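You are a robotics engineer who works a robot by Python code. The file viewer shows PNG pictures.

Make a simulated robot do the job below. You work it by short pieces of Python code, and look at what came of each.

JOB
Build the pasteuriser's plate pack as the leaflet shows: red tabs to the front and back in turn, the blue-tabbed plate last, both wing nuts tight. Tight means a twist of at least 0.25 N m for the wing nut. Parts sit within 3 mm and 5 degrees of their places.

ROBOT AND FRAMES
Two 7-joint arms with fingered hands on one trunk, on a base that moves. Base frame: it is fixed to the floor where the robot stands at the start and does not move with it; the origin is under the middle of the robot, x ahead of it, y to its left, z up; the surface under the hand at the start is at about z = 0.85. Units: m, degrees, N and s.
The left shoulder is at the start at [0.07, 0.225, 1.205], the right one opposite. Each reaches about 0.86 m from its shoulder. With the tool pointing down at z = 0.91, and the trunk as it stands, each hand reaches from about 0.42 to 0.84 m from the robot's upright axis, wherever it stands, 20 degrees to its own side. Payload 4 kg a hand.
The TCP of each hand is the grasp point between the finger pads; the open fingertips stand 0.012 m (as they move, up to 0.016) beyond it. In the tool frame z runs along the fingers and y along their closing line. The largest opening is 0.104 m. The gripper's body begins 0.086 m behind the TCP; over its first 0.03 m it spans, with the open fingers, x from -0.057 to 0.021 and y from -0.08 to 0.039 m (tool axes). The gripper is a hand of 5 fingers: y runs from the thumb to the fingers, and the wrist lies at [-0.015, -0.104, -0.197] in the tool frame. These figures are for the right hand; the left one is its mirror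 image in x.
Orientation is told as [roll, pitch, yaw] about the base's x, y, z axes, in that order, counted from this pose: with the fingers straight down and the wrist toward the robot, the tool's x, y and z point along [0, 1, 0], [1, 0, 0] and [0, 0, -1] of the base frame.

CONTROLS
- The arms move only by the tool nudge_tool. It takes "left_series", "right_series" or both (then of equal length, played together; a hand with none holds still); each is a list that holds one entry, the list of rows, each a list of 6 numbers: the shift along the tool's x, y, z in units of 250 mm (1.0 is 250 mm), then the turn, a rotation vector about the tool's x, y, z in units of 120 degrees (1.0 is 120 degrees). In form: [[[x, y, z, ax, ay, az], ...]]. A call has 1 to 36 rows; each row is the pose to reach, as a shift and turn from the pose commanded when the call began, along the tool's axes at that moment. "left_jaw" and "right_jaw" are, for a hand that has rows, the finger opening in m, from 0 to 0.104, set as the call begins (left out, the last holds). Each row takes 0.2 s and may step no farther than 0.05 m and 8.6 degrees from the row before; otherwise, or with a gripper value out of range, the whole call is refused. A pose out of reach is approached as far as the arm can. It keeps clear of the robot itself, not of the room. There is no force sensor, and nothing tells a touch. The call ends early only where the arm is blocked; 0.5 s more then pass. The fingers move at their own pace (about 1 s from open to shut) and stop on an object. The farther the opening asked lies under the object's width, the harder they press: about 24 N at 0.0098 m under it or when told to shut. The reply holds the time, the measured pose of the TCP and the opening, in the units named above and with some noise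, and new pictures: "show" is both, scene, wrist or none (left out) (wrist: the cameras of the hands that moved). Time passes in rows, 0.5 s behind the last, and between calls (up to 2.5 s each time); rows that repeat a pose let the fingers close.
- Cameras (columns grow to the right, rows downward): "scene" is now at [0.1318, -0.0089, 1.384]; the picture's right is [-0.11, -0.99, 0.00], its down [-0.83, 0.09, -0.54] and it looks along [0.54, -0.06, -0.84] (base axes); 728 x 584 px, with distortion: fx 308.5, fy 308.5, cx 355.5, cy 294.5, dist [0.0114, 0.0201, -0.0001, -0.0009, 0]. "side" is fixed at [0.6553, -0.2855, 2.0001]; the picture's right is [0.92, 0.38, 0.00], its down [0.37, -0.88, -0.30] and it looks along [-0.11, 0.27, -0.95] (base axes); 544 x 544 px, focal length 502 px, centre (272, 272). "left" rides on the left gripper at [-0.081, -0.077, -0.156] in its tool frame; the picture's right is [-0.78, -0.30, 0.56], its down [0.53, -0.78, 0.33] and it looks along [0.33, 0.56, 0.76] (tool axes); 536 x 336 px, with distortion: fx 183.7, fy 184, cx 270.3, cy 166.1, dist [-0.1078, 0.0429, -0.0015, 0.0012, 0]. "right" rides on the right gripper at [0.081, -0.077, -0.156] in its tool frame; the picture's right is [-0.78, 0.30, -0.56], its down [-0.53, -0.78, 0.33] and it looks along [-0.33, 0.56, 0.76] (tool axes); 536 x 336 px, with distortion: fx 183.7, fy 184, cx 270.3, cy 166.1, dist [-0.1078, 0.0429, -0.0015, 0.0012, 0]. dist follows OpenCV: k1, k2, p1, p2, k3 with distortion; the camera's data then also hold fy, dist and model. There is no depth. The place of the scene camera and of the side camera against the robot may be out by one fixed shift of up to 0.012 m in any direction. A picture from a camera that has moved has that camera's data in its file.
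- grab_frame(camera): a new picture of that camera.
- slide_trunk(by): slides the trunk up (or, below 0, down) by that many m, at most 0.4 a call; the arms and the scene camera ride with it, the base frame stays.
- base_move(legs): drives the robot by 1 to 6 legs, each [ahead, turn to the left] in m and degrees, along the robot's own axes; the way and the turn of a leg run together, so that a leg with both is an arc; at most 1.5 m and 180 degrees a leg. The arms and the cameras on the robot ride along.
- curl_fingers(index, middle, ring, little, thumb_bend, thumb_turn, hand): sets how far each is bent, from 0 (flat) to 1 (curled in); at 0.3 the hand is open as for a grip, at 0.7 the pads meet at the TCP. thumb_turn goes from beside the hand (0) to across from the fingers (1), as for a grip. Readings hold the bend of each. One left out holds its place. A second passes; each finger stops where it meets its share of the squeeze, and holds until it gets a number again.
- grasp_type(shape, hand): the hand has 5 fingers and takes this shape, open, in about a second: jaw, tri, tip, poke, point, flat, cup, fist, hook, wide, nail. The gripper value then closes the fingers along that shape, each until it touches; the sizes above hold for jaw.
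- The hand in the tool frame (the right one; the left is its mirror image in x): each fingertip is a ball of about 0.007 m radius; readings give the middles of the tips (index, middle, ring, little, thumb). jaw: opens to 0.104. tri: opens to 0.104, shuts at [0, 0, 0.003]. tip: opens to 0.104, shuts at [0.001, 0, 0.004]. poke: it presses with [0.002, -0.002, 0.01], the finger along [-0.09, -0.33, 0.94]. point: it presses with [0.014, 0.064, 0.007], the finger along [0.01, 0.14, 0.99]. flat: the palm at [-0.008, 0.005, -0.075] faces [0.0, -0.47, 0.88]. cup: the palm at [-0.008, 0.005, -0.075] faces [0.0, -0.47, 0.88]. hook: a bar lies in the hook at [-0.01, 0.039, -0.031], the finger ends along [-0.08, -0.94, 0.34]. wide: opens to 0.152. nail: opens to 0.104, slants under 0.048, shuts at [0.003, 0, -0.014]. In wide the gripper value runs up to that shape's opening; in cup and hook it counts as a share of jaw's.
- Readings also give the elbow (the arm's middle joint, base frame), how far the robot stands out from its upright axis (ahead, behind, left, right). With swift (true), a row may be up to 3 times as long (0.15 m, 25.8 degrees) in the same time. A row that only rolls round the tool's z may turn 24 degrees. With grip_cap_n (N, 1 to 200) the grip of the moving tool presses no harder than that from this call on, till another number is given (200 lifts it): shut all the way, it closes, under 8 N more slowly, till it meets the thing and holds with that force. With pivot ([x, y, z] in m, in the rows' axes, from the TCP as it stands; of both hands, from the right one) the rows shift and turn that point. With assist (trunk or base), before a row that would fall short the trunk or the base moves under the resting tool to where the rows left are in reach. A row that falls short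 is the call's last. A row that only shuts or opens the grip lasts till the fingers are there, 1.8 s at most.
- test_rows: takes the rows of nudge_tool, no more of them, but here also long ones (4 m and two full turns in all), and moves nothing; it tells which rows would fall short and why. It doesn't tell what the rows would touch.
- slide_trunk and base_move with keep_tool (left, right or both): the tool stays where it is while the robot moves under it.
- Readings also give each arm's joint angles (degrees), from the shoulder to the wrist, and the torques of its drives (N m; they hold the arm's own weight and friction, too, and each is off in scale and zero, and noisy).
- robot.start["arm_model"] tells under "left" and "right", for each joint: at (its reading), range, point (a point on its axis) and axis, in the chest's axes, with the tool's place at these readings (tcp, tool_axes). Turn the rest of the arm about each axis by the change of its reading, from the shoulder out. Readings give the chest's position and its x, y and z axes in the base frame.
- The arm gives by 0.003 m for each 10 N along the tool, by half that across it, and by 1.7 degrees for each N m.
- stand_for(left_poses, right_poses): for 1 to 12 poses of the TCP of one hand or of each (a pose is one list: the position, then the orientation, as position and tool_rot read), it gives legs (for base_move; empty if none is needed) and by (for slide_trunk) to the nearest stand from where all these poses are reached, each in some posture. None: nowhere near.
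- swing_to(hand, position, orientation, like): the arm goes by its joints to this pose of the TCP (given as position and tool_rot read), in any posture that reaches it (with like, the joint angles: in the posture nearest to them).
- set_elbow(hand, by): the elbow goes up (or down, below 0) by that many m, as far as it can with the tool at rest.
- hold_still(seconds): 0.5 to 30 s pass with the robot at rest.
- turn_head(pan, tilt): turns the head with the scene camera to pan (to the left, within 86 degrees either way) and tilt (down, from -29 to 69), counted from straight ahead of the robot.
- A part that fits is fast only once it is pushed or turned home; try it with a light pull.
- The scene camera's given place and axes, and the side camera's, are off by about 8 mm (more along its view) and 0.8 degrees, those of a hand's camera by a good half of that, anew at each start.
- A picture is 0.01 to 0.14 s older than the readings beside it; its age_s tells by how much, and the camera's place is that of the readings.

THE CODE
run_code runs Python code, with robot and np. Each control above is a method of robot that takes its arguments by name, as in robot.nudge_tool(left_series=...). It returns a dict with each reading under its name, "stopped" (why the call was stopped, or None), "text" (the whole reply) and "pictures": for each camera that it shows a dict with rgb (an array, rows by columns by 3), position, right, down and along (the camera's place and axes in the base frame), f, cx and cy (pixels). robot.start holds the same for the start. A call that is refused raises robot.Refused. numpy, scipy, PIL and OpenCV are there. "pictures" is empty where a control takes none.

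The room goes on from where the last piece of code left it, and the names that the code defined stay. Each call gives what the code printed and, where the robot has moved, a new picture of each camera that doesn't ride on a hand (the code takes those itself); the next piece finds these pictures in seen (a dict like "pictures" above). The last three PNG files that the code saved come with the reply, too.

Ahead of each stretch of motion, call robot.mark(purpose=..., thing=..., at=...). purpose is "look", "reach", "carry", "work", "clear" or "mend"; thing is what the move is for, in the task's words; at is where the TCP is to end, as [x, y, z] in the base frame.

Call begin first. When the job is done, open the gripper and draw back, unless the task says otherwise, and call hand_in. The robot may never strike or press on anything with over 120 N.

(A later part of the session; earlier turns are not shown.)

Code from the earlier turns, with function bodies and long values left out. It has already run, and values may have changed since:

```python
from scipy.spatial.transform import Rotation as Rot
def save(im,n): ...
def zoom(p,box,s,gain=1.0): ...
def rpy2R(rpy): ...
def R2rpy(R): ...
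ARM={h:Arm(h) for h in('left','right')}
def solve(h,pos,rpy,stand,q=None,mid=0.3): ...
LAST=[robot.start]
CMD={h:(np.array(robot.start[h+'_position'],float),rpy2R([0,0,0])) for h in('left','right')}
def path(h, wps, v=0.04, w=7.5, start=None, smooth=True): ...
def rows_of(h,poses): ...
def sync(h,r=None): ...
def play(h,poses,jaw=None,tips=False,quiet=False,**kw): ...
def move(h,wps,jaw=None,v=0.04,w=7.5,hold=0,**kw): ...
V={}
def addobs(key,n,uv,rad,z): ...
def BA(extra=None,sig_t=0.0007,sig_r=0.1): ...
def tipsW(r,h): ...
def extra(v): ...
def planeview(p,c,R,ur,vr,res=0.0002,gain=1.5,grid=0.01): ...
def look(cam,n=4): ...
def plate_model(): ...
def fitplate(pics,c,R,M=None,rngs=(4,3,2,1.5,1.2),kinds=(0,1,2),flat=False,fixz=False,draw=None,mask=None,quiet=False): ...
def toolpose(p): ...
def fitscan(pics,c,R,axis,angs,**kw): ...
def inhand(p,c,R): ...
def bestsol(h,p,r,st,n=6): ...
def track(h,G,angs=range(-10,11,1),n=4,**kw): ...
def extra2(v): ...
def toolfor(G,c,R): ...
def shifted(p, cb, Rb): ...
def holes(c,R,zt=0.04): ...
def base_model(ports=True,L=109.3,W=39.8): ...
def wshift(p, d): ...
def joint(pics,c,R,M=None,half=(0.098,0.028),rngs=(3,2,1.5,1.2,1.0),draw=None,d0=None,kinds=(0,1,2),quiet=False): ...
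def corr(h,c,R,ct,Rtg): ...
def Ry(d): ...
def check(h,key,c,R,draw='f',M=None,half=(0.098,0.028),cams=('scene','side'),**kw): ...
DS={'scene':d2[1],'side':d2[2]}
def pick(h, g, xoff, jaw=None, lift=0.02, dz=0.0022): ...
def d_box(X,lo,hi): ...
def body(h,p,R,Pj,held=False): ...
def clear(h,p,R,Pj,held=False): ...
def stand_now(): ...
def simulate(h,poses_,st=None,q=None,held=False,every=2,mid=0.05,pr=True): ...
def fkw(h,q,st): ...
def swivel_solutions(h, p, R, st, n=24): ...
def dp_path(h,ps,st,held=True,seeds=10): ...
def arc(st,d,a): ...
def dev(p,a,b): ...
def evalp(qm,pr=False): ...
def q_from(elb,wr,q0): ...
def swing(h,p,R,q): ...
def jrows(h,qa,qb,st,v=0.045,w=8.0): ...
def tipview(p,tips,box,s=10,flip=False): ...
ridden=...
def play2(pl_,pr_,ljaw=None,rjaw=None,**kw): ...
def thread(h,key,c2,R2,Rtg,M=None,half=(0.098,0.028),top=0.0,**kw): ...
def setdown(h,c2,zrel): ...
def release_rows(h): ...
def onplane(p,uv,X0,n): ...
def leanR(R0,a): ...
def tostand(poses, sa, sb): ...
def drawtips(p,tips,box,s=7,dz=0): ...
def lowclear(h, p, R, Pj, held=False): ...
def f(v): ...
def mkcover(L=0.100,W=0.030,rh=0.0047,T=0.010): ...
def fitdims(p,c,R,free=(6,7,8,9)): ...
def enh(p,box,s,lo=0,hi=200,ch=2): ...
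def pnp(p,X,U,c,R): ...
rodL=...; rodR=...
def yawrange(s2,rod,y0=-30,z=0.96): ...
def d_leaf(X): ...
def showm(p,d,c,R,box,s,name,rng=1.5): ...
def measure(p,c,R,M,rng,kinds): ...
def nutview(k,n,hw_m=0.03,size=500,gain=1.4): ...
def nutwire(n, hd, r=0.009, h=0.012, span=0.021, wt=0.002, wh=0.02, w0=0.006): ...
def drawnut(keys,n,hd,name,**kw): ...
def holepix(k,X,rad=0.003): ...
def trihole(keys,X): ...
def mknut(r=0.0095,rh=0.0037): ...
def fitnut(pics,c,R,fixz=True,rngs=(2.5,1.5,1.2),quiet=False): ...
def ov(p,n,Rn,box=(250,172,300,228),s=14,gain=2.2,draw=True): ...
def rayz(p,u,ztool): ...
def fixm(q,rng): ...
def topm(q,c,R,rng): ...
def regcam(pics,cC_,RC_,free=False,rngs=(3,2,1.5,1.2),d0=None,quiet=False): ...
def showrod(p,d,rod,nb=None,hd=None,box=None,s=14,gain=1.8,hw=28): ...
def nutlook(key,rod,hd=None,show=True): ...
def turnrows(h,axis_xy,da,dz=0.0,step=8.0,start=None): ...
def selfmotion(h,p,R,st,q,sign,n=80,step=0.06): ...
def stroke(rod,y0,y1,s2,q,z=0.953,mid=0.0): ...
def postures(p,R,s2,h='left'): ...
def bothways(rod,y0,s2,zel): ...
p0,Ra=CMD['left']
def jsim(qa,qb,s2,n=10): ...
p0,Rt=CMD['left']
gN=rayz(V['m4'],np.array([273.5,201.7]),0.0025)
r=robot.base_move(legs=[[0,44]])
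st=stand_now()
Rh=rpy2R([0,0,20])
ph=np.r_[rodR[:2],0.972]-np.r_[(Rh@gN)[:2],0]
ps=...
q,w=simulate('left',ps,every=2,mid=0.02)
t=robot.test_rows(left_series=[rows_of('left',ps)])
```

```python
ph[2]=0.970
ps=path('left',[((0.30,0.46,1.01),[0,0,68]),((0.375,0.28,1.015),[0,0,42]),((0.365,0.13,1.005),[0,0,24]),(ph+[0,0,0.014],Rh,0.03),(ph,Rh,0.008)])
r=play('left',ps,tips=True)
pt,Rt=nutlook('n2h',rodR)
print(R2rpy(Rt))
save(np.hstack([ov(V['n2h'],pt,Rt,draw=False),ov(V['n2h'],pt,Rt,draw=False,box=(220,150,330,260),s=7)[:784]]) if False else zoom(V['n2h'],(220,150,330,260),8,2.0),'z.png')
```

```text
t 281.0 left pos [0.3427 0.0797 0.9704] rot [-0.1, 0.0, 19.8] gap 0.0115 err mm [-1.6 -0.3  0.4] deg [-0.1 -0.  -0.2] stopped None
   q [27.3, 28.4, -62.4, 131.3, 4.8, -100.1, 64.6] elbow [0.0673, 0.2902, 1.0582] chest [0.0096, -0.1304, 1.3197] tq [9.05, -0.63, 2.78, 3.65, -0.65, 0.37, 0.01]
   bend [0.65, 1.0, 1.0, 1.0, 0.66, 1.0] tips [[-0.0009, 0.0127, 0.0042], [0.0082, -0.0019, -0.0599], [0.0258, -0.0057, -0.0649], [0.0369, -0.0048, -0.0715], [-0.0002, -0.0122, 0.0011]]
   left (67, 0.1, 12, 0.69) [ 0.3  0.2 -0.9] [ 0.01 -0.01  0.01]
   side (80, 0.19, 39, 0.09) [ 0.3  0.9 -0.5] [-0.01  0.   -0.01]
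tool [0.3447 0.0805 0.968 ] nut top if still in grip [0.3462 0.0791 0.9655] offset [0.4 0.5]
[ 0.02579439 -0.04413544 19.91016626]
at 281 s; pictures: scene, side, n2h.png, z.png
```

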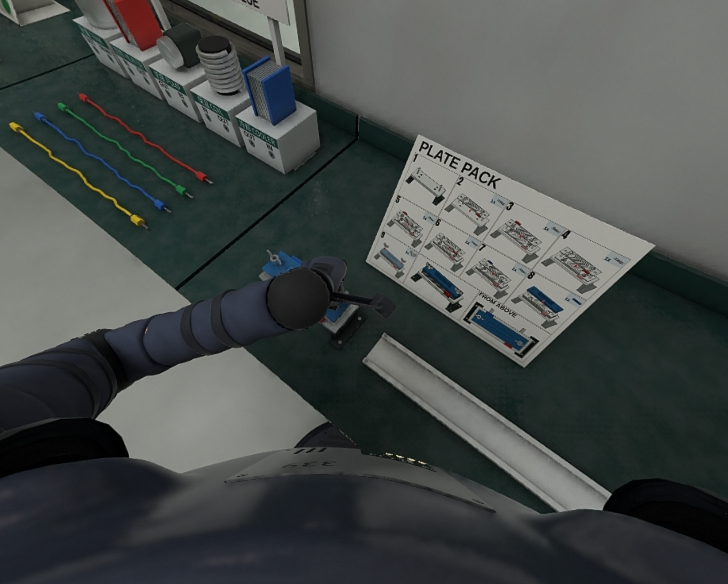

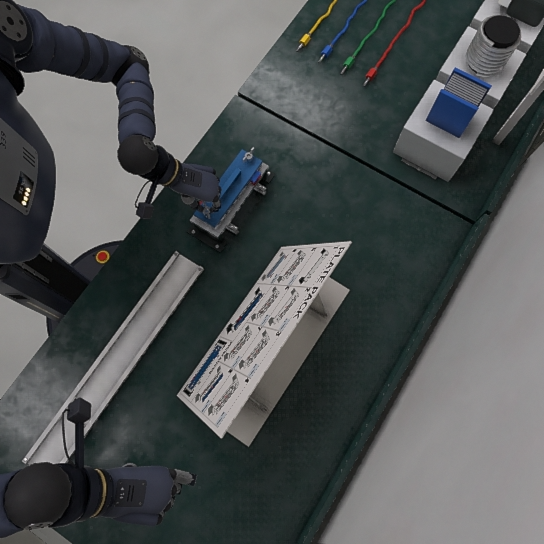

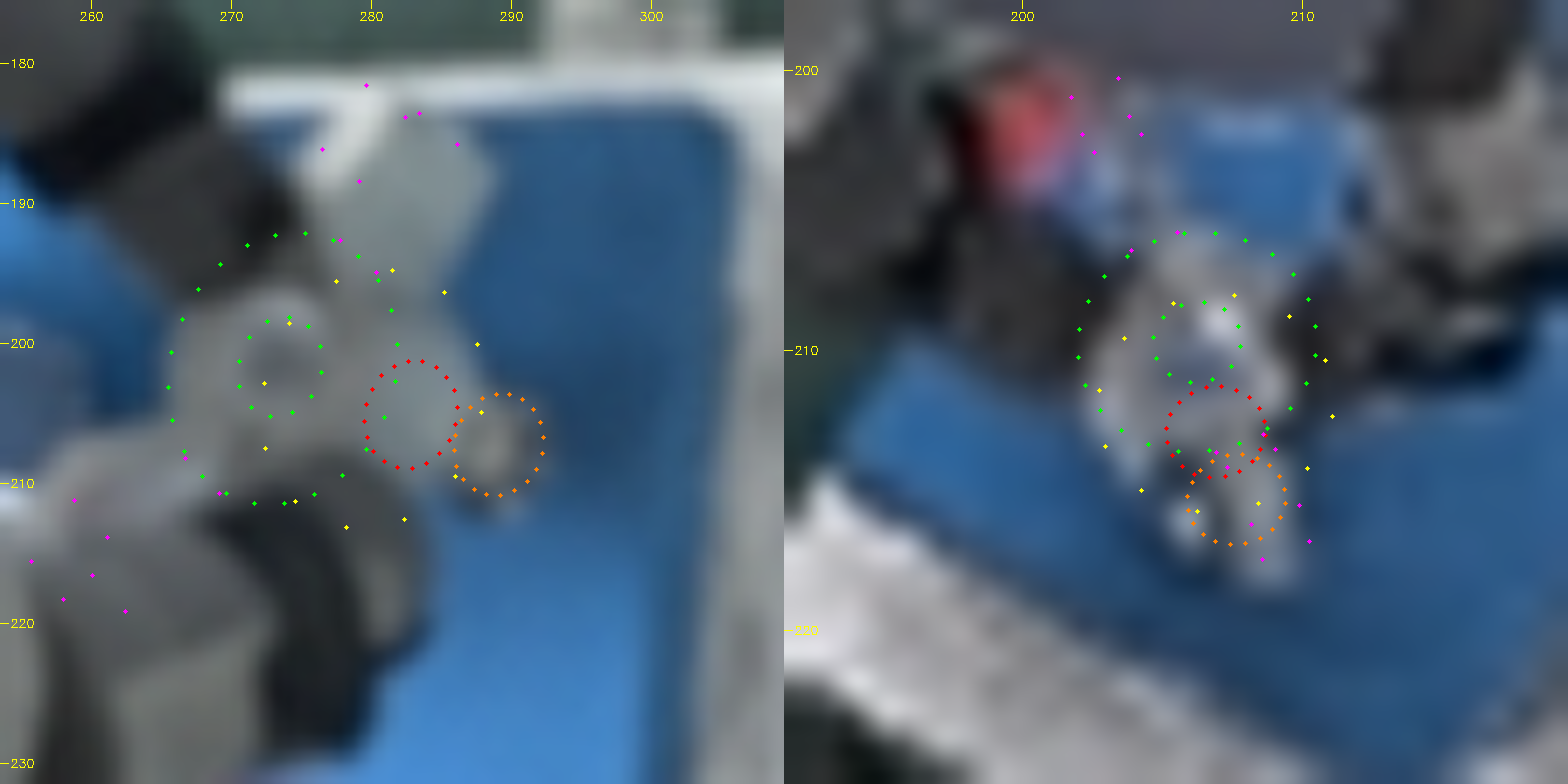

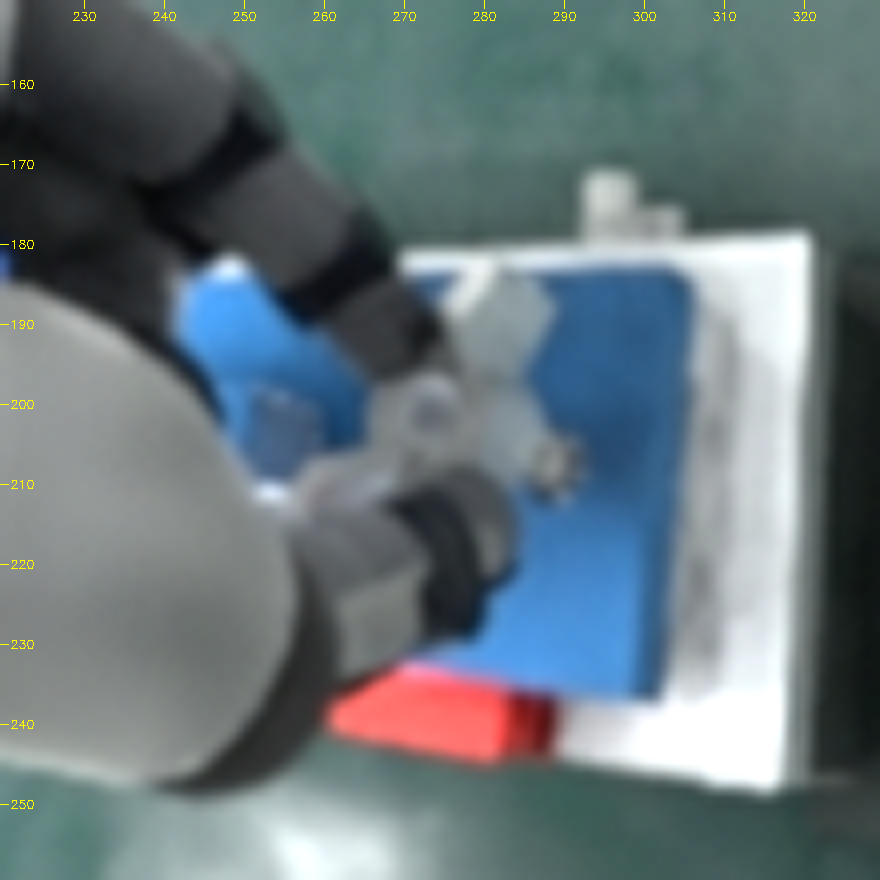

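```python
def tq(n=1):
    return np.array(LAST[0]['left_joint torques'])
p1=CMD['left'][0]+[-0.0003,-0.0003,0]
robot.mark(purpose='carry',thing='second wing nut',at=[float(p1[0]),float(p1[1]),0.9535])
r=move('left',[(np.r_[p1[:2],0.964],None,0.003),(np.r_[p1[:2],0.9535],None,0.0022)],tips=True)
pt,Rt=nutlook('n2d',rodR)
print(R2rpy(Rt))
save(zoom(V['n2d'],(220,150,330,260),8,2.0),'z.png')
```

```text
t 282.8 left pos [0.344  0.0808 0.9562] rot [-0.1, 0.0, 19.9] gap 0.0115 err mm [0.  1.1 2.7] deg [-0.1 -0.  -0.1] stopped None
   q [26.0, 28.9, -63.2, 129.7, 3.1, -97.5, 65.0] elbow [0.0565, 0.2919, 1.0572] chest [0.0091, -0.1298, 1.3198] tq [8.11, -0.75, 2.12, 3.71, -0.18, 0.76, 0.05]
   bend [0.65, 1.0, 1.0, 1.0, 0.66, 1.0] tips [[-0.0012, 0.0122, 0.0043], [0.0082, -0.0019, -0.0599], [0.0258, -0.0057, -0.0649], [0.0369, -0.0048, -0.0715], [-0.0003, -0.0132, 0.0031]]
   left (59, 0.11, 7, 0.34) [ 0.2  0.1 -0.7] [ 0.   -0.01  0.02]
   side (80, 0.12, 39, 0.09) [ 0.3  0.9 -0.4] [-0.01  0.   -0.01]
tool [0.3442 0.0809 0.9541] nut top if still in grip [0.3457 0.0795 0.9516] offset [-0.1  0.9]
[-3.22688076e-03 -1.28818927e-01  1.99706792e+01]
at 283 s; pictures: scene, side, n2d.png, z.png
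```

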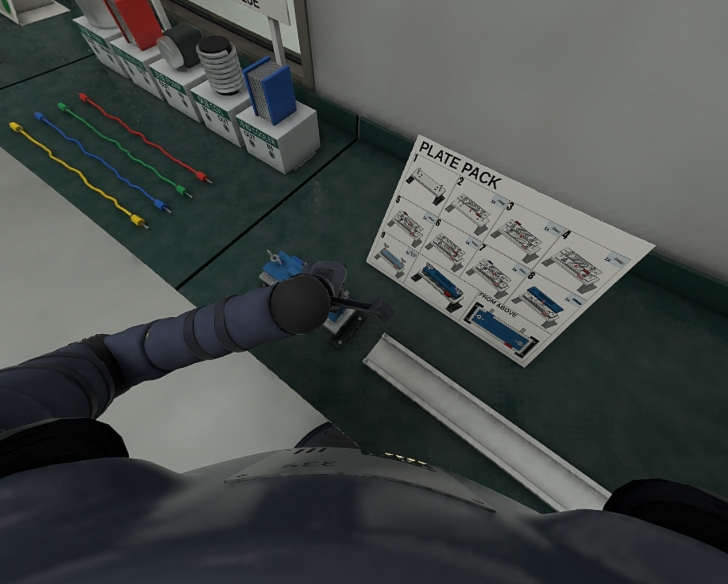

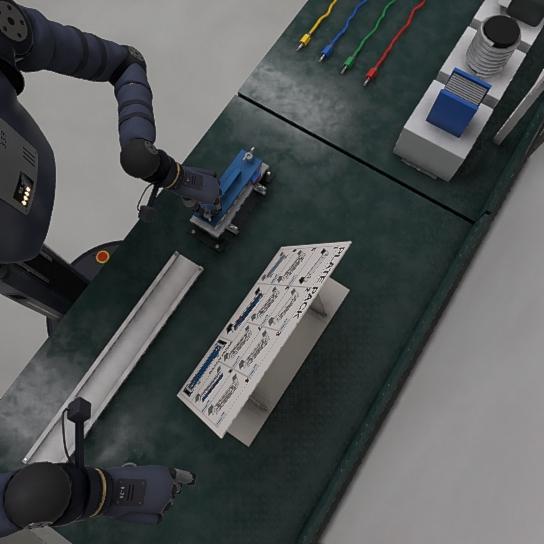

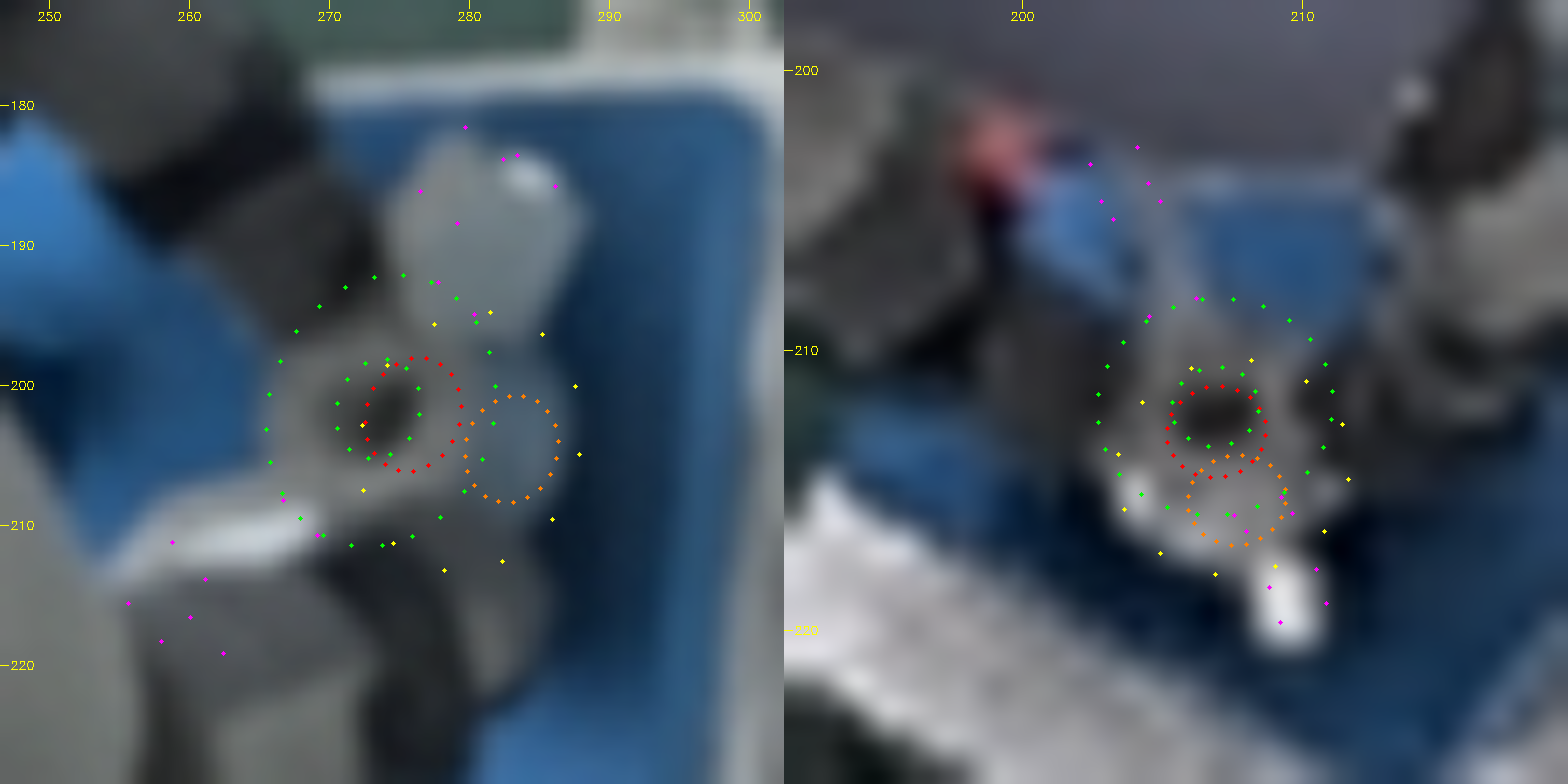

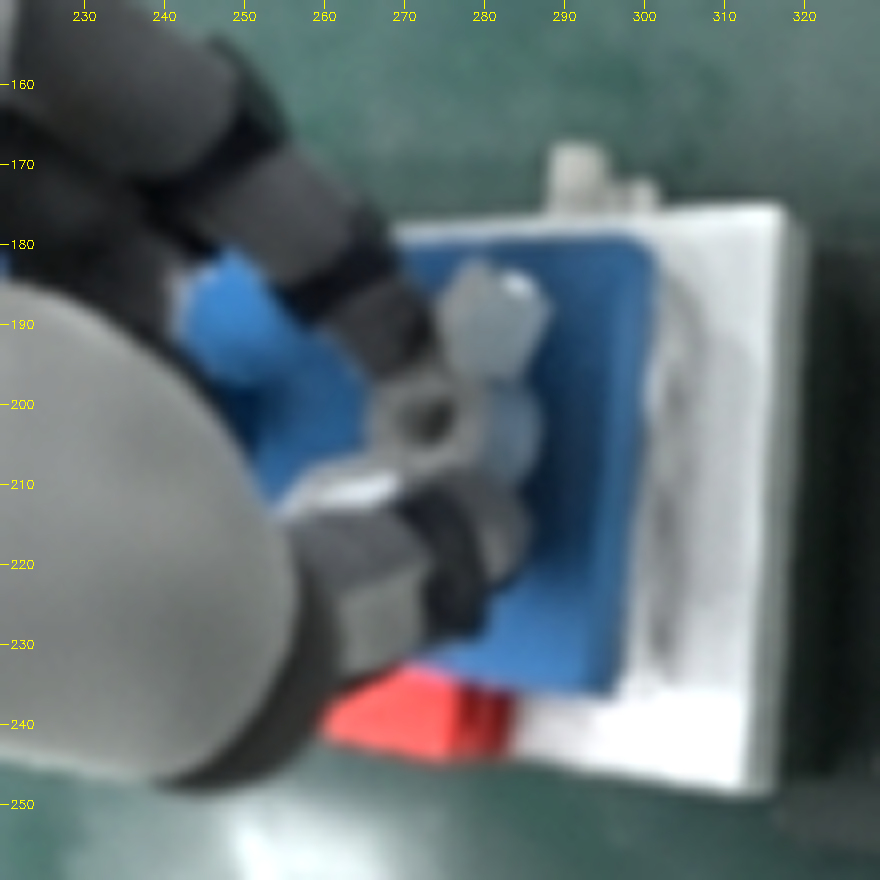

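```python
def avg(n=12):
    P=[];Y=[];T=[];G=[];Q=[]
    for i in range(n):
        r=robot.grab_frame(camera='left');P.append(r['left_position']);Y.append(r['left_tool_rot']);T.append(r['left_joint torques']);G.append(r['left_finger_gap']);Q.append(r['left_joint angles'])
    P=np.mean(P,0);Y=np.mean(Y,0);T=np.mean(T,0)
    lag=np.degrees(Rot.from_matrix(rpy2R(Y)@CMD['left'][1].T).as_rotvec())
    print('   avg err mm',((P-CMD['left'][0])*1000).round(1),'lag deg',lag.round(2),'tq',T.round(2),'gap',np.mean(G).round(4),'t',r['time'])
    return P,Y,T
a0=avg()
axR=np.array([0.3457,0.0791])
robot.mark(purpose='work',thing='right wing nut',at=[float(axR[0]),float(axR[1]),0.953])
p0,Ra=CMD['left'];p0=np.r_[axR-(Ra@gN)[:2],p0[2]]
ps=turnrows('left',axR,-88,dz=-0.0003,step=8,start=(p0,Ra))
r=play('left',ps,tips=True);a1=avg()
pt,Rt=nutlook('n2a',rodR);print(R2rpy(Rt))
```

```text
Traceback (most recent call last):
  File "code174", line 9, in <module>
    a0=avg()
  File "code174", line 4, in avg
    r=robot.grab_frame(camera='left');P.append(r['left_position']);Y.append(r['left_tool_rot']);T.append(r['left_joint torques']);G.append(r['left_finger_gap']);Q.append(r['left_joint angles'])
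                                               ~^^^^^^^^^^^^^^^^^
KeyError: 'left_position'
at 283 s; pictures: none, as the robot has not moved
```

```python
axR=np.array([0.3457,0.0791])
robot.mark(purpose='work',thing='right wing nut',at=[float(axR[0]),float(axR[1]),0.953])
p0,Ra=CMD['left'];p0=np.r_[axR-(Ra@gN)[:2],p0[2]]
ps=turnrows('left',axR,-88,dz=-0.0003,step=8,start=(p0,Ra))
r=play('left',ps,tips=True)
pt,Rt=nutlook('n2a',rodR);print(R2rpy(Rt))
```

```text
t 285.5 left pos [0.3483 0.0802 0.9541] rot [0.1, -0.1, -68.4] gap 0.012 err mm [ 1.3 -0.5  0.9] deg [-0.1 -0.1 -0.4] stopped None
   q [49.4, 44.1, -72.3, 113.7, 77.7, -57.4, -31.5] elbow [0.0819, 0.3788, 1.1603] chest [0.0072, -0.1297, 1.3195] tq [11.45, 1.27, 3.34, 2.27, 0.52, 0.27, -0.06]
   bend [0.66, 1.0, 1.0, 1.0, 0.66, 1.0] tips [[-0.0012, 0.0122, 0.0043], [0.0082, -0.0019, -0.0599], [0.0258, -0.0057, -0.0649], [0.0369, -0.0048, -0.0715], [-0.001, -0.0124, 0.0027]]
   left (39, 0.11, 28, 0.09) [ 1.3  0.8 -1.4] [-0.01  0.01  0.04]
   side (82, 0.18, 29, 0.09) [ 0.3  0.9 -0.4] [-0.01  0.   -0.01]
tool [0.3484 0.0806 0.9518] nut top if still in grip [0.3471 0.079  0.9493] offset [1.4 0.4]
[  0.1152697   -0.17904613 -68.27058796]
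at 285 s; pictures: scene, side, n2a.png
```

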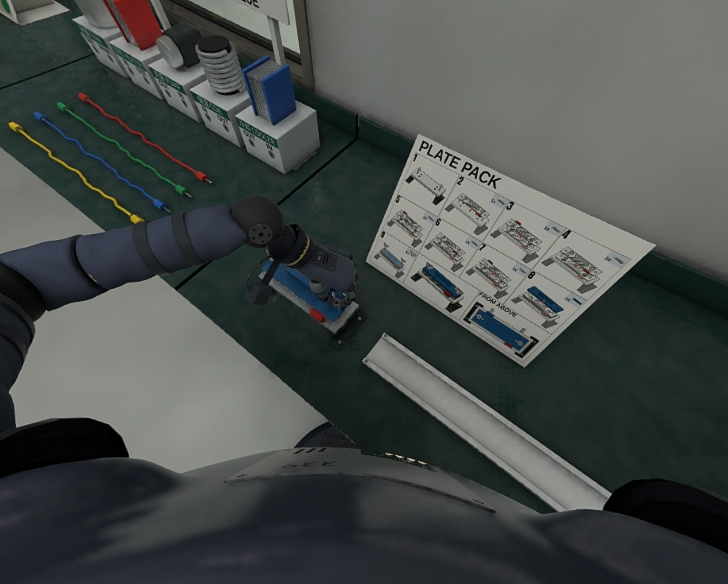

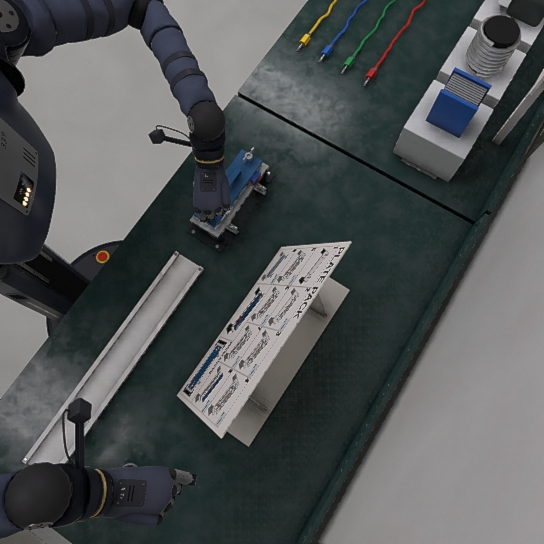

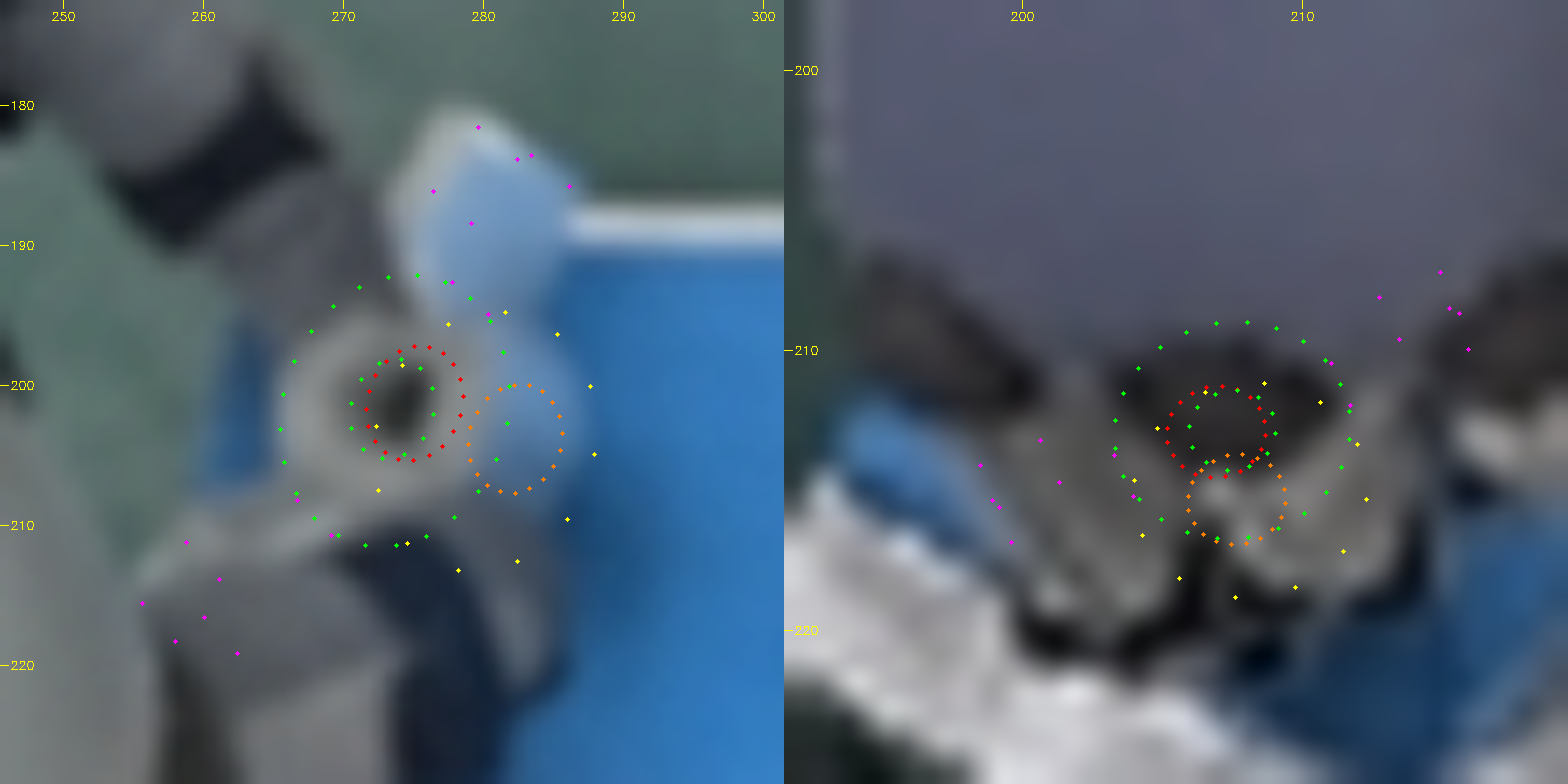

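```python
ps=turnrows('left',axR,-96,dz=-0.0005,step=8)
t=robot.test_rows(left_series=[rows_of('left',ps)]);print(t['text'][:300])
if 'every row is in reach' in t['text']:
    r=play('left',ps,tips=True)
    pt,Rt=nutlook('n2b',rodR);print(R2rpy(Rt))
```

```text
every row is in reach
left fingertips at the last pose, as now bent (base frame): [[0.335, 0.075, 0.949], [0.351, 0.07, 1.012], [0.359, 0.054, 1.018], [0.362, 0.043, 1.024], [0.359, 0.081, 0.95]]
t 288.5 left pos [0.347  0.0772 0.9542] rot [0.1, -0.3, -164.2] gap 0.0121 err mm [-0.1 -0.4  1.5] deg [-0.2  0.3 -0.2] stopped None
   q [65.5, 18.6, -86.2, 86.0, 99.9, -102.3, -117.2] elbow [0.2229, 0.295, 1.1897] chest [0.0076, -0.1303, 1.3211] tq [14.38, -1.0, 4.66, 1.16, 0.32, -0.24, -0.04]
   bend [0.65, 1.0, 1.0, 1.0, 0.66, 1.0] tips [[-0.0005, 0.0132, 0.0037], [0.0082, -0.0019, -0.0599], [0.0258, -0.0057, -0.0649], [0.0369, -0.0048, -0.0715], [-0.0007, -0.0136, 0.0035]]
   left (43, 0.1, 49, 0.08) [-0.   1.  -1.6] [ 0.05 -0.01  0.05]
   side (46, 0.2, 10, 0.32) [ 0.3  0.7 -0.2] [-0.01  0.   -0.  ]
tool [0.3465 0.0772 0.9519] nut top if still in grip [0.3451 0.0787 0.9494] offset [-0.7  0.1]
[ 8.31327923e-02 -2.85620176e-01 -1.64179842e+02]
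at 288 s; pictures: scene, side, n2b.png
```

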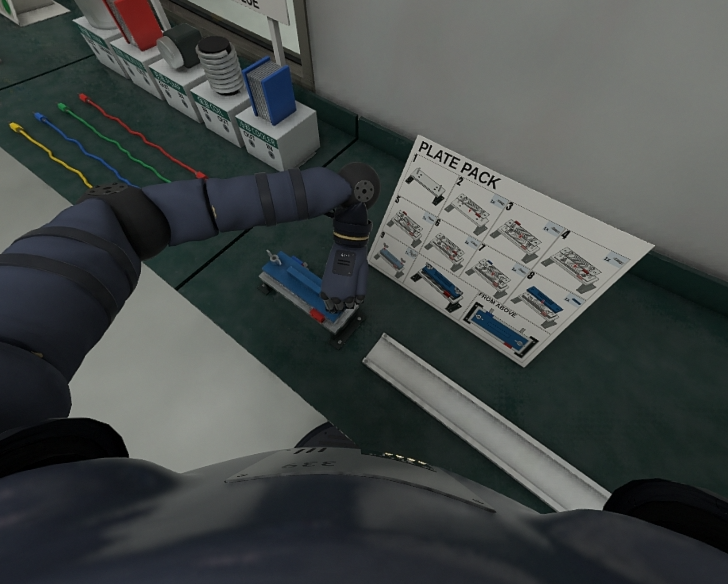

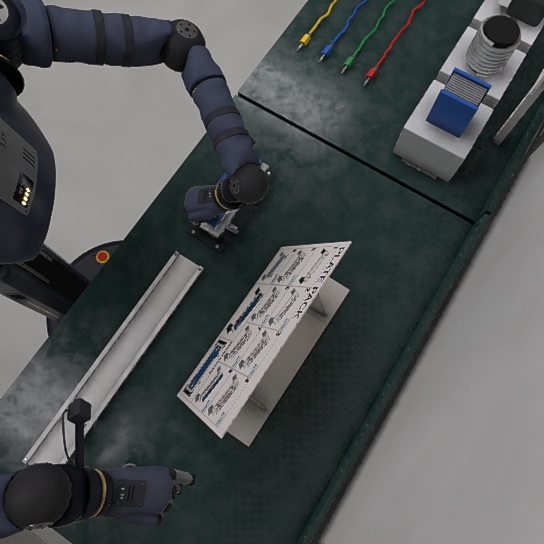

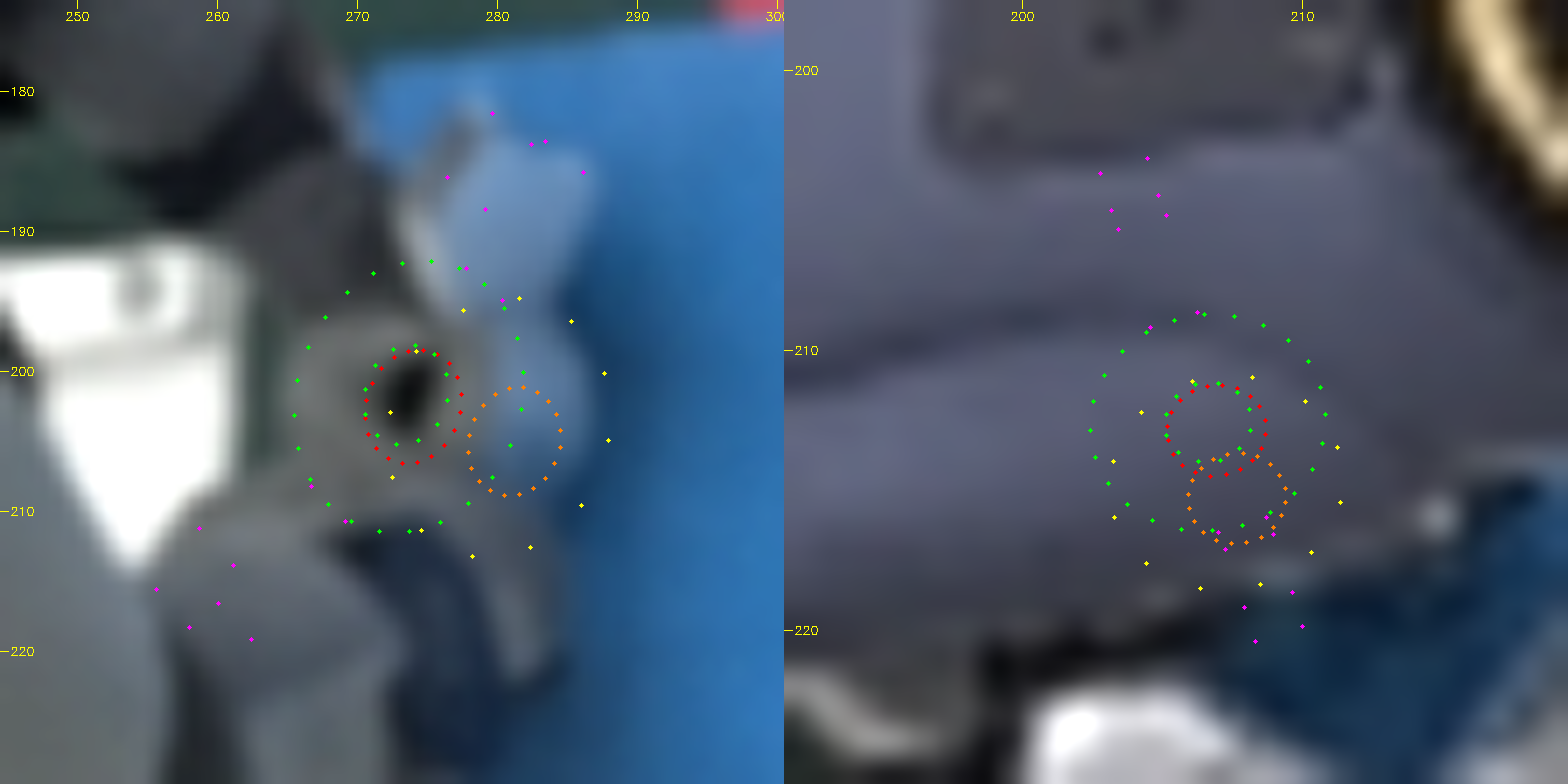

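```python
p0,Ra=CMD['left']
robot.mark(purpose='work',thing='right wing nut',at=[float(p0[0]),float(p0[1]),float(p0[2]+0.0035)])
r=move('left',[(p0+[0,0,0.0035],None,0.002)],tips=True)
pt,Rt=nutlook('n2c',rodR,show=False);print(R2rpy(Rt))
save(np.hstack([zoom(V[k],(235,160,315,240),10,1.8) for k in('n2b','n2c')]),'z.png')
```

```text
t 289.2 left pos [0.3465 0.0766 0.9553] rot [0.0, -0.2, -164.0] gap 0.012 err mm [-0.6 -1.  -0.9] deg [-0.1  0.2 -0. ] stopped None
   q [65.6, 18.7, -86.1, 86.2, 99.9, -102.3, -116.9] elbow [0.221, 0.2953, 1.1915] chest [0.0079, -0.1301, 1.321] tq [16.23, -1.04, 5.82, 1.14, 0.48, -0.6, 0.05]
   bend [0.65, 1.0, 1.0, 1.0, 0.66, 1.0] tips [[-0.0005, 0.0132, 0.0037], [0.0082, -0.0019, -0.0599], [0.0258, -0.0057, -0.0649], [0.0369, -0.0048, -0.0715], [-0.0007, -0.0136, 0.0035]]
   left (42, 0.1, 48, 0.1) [-0.2  0.9 -1.4] [ 0.02  0.   -0.02]
   side (49, 0.15, 8, 0.38) [ 0.4  0.8 -0.2] [-0.01  0.   -0.  ]
tool [0.3467 0.0772 0.9526] nut top if still in grip [0.3453 0.0787 0.9501] offset [-0.5  0.1]
[-3.11628373e-02 -1.96779982e-01 -1.63911090e+02]
at 289 s; pictures: scene, side, z.png
```

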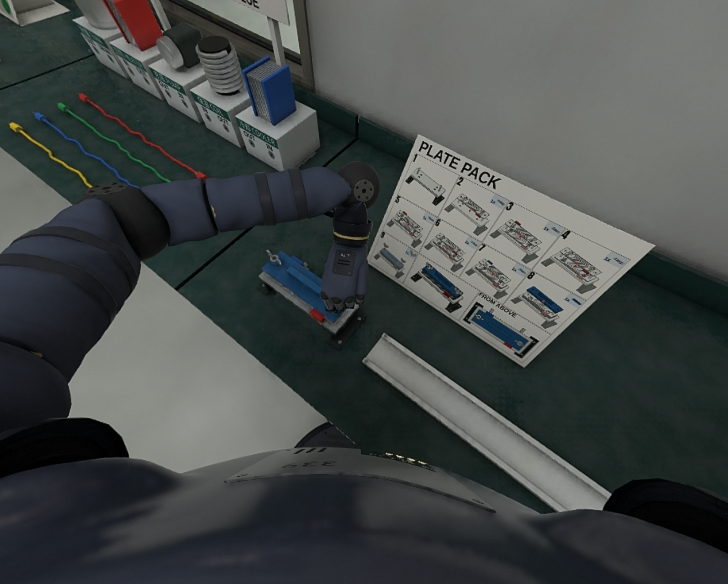

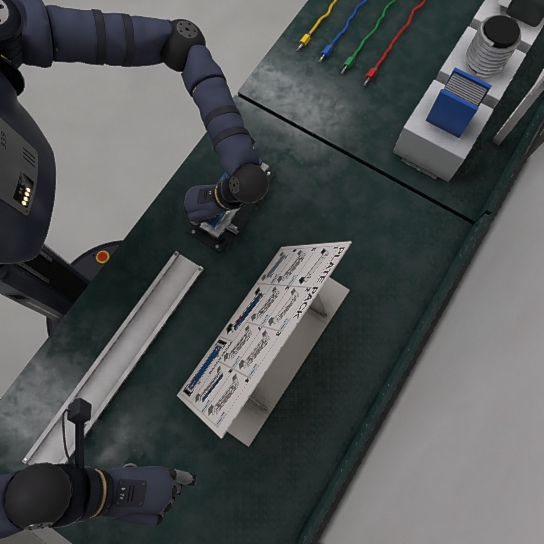

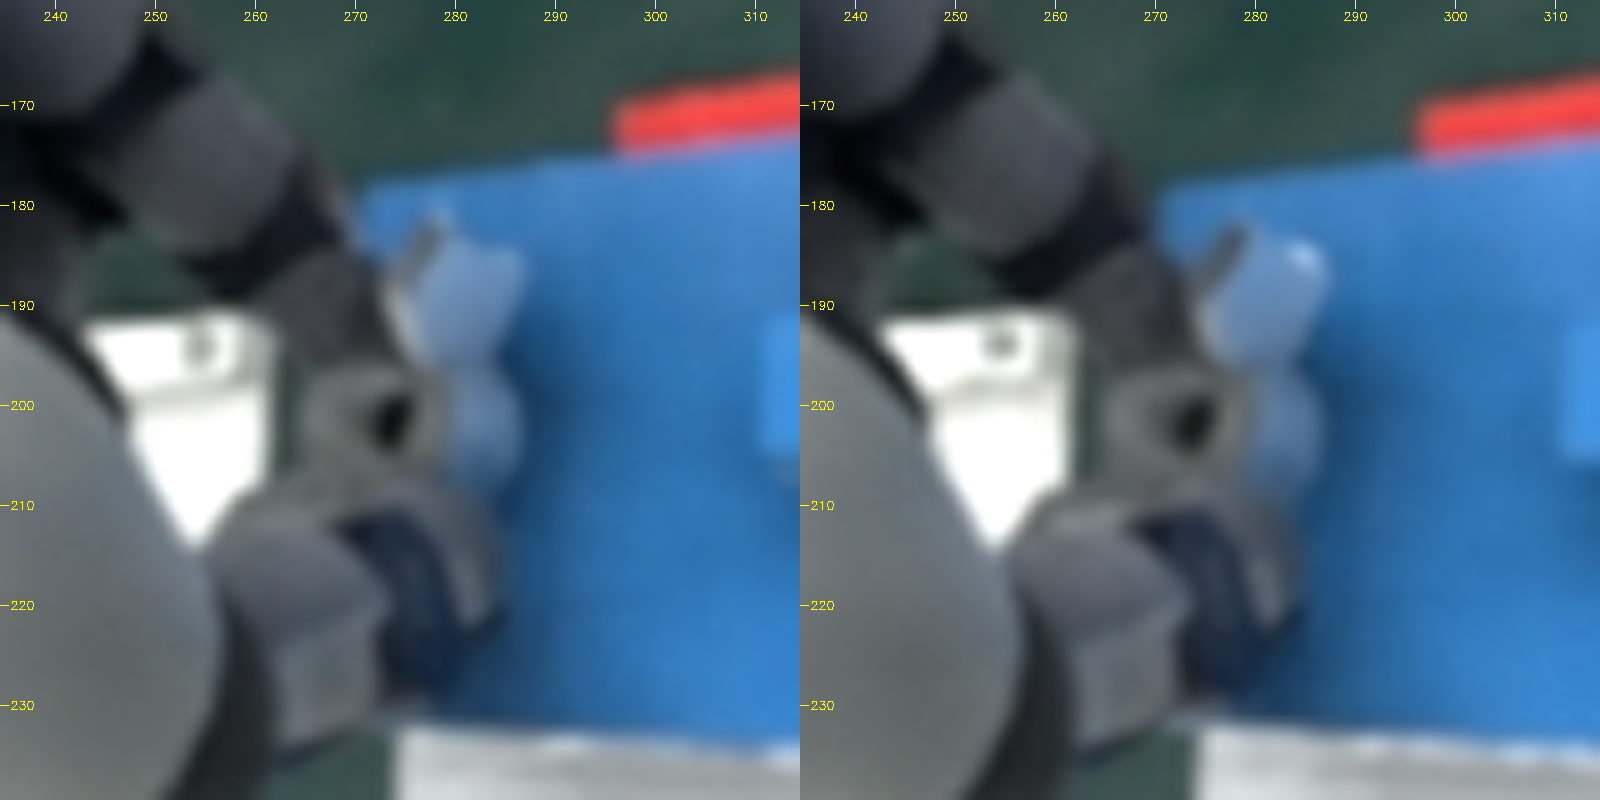

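```python
def gpose(ax,yaw,z):
    R=rpy2R([0,0,yaw]);return (np.r_[ax[:2]-(R@gN)[:2],z],R)
def backrows(ax,y0,y1,z1,zt=0.981):
    p0,Ra=CMD['left'];ps=[(p0,Ra)]
    pm=np.r_[ax[:2],zt]
    ps+=[(p0+(pm-p0)*0.5,rpy2R([0,0,y0+4])),(pm,rpy2R([0,0,y0+12]))]
    ya,yb=y0+12,y1-16;n=int(np.ceil((yb-ya)/22))
    ps+=[(pm,rpy2R([0,0,ya+(yb-ya)*i/n])) for i in range(1,n+1)]
    pe,Re=gpose(ax,y1,z1)
    ps+=[(pm+(pe-pm)*0.4,rpy2R([0,0,y1-8])),(pm+(pe-pm)*0.8,rpy2R([0,0,y1-2])),(pe,Re)]
    return ps
ps=backrows(axR,-164,16,0.9545)
t=robot.test_rows(left_series=[rows_of('left',ps)]);print(len(ps),t['text'][:200])
robot.mark(purpose='reach',thing='right wing nut',at=[float(x) for x in ps[-1][0]])
r=play('left',ps,jaw=0.036,tips=True)
pt,Rt=nutlook('n2e',rodR);print(R2rpy(Rt))
```

```text
13 every row is in reach
left fingertips at the last pose, as now bent (base frame): [[0.357, 0.082, 0.951], [0.34, 0.087, 1.014], [0.333, 0.103, 1.02], [0.329, 0.114, 1.026], [0.332, 0.076, 0.952]]
t 293.0 left pos [0.3436 0.0797 0.9546] rot [0.0, 0.4, 15.9] gap 0.0379 err mm [-0.7 -0.9  0.1] deg [-0.1  0.4 -0.1] stopped None
   q [28.9, 31.3, -65.6, 129.9, 6.7, -94.3, 64.7] elbow [0.0613, 0.3059, 1.0675] chest [0.0077, -0.1302, 1.3207] tq [10.47, -0.32, 3.06, 4.03, -0.68, 0.32, -0.09]
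   bend [0.55, 0.93, 0.95, 0.96, 0.55, 1.0] tips [[-0.0006, 0.0251, 0.0038], [0.0086, -0.0042, -0.0488], [0.0254, -0.0074, -0.0556], [0.0356, -0.0079, -0.0624], [-0.0002, -0.0261, 0.0034]]
   left (55, 0.21, 7, 0.26) [ 0.9 -0.1 -0.4] [ 0.01 -0.02  0.06]
   side (79, 0.13, 39, 0.08) [ 0.2  0.9 -0.5] [-0.01  0.   -0.01]
tool [0.3456 0.0797 0.9529] nut top if still in grip [0.347  0.0783 0.9504] offset [ 1.2 -0.3]
[ 0.17528717  0.23836206 16.09055761]
at 293 s; pictures: scene, side, n2e.png
```

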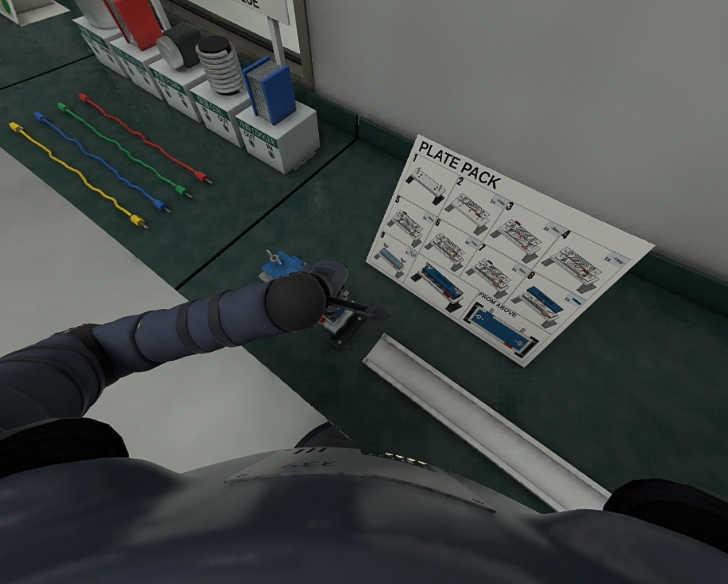

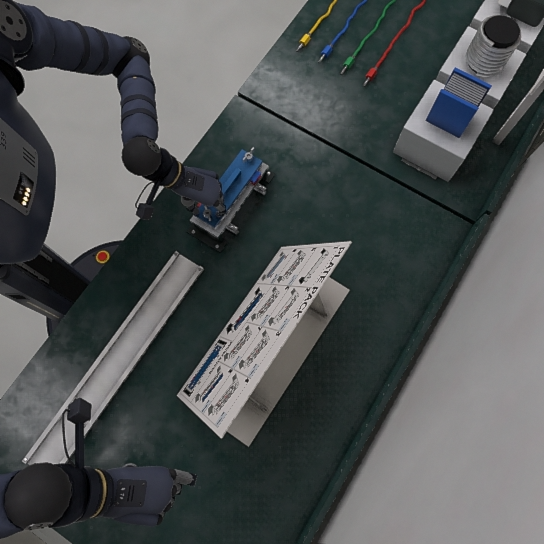

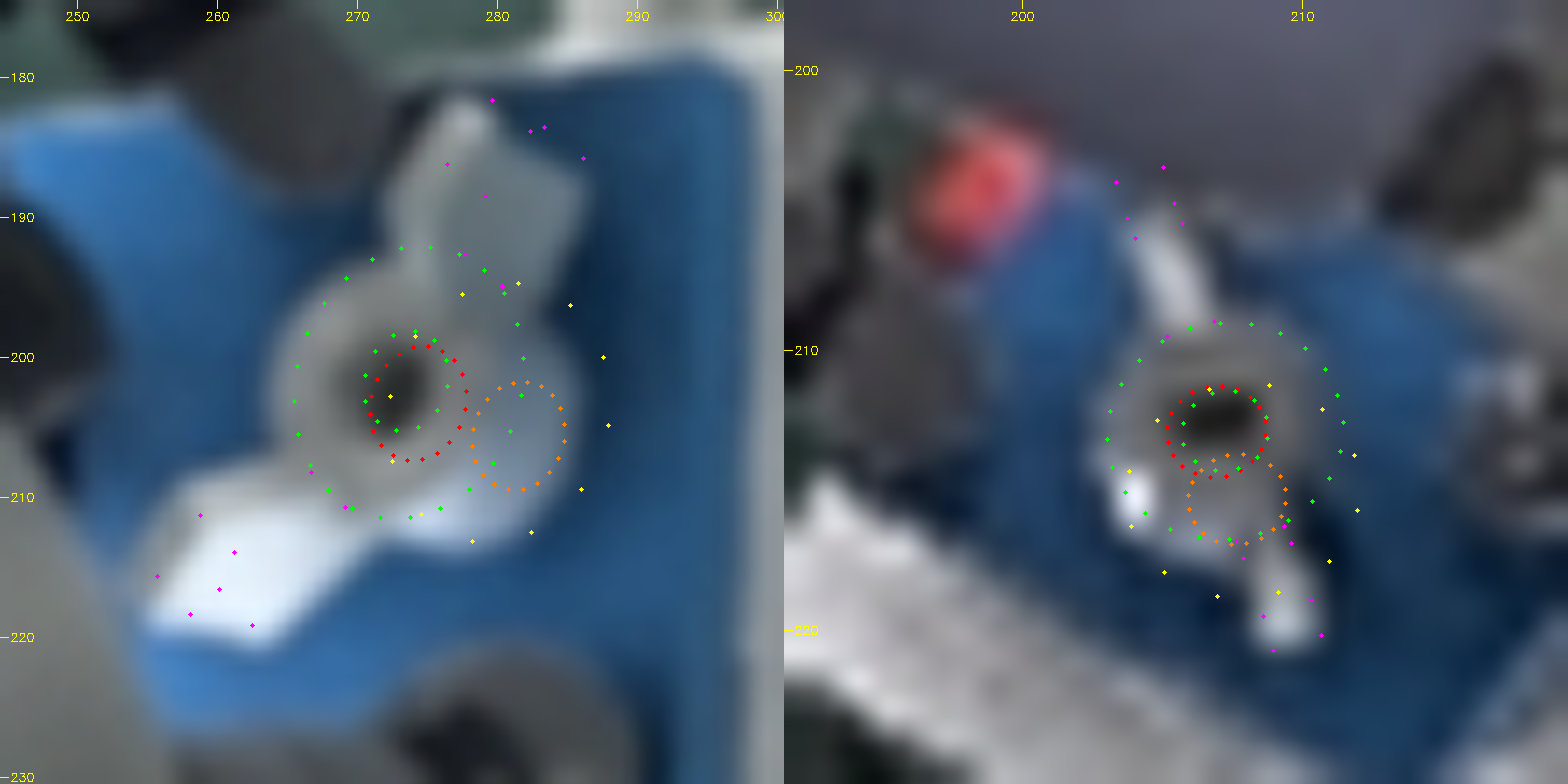

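```python
def strokerows(ax,da,dz,close=True):
    ps=turnrows('left',ax,da,dz=dz,step=8.2)
    return ([CMD['left']] if close else [])+ps
robot.mark(purpose='work',thing='right wing nut',at=[float(axR[0]),float(axR[1]),0.9533])
r=play('left',strokerows(axR,-180,-0.0012),jaw=0.0,tips=True,grip_cap_n=12)
pt,Rt=nutlook('n2f',rodR,show=False);print(R2rpy(Rt))
save(np.hstack([zoom(V[k],(235,160,315,240),10,1.8) for k in('n2b','n2f')]),'z.png')
```

```text
t 299.2 left pos [0.3451 0.0769 0.9544] rot [0.0, -0.4, -163.9] gap 0.0111 err mm [-2.  -0.7  1.1] deg [-0.1  0.4  0.1] stopped None
   q [65.2, 18.6, -86.0, 85.9, 99.9, -102.4, -117.1] elbow [0.2191, 0.2955, 1.1891] chest [0.0072, -0.1304, 1.3216] tq [15.83, -1.58, 6.31, 0.86, 0.1, 0.44, -0.2]
   bend [0.65, 1.0, 1.0, 1.0, 0.64, 1.0] tips [[0.0002, 0.0114, 0.005], [0.008, -0.0018, -0.0593], [0.0252, -0.0035, -0.0652], [0.0368, -0.0062, -0.0699], [-0.0002, -0.014, 0.0021]]
   left (43, 0.09, 49, 0.11) [-0.2  0.1 -2.7] [0.05 0.   0.07]
   side (50, 0.2, 11, 0.41) [ 0.4  0.8 -0.2] [-0.01  0.   -0.  ]
tool [0.3452 0.0776 0.9518] nut top if still in grip [0.3437 0.079  0.9493] offset [-2.   0.4]
[ 8.39517791e-02 -4.64218526e-01 -1.63952472e+02]
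at 299 s; pictures: scene, side, z.png
```

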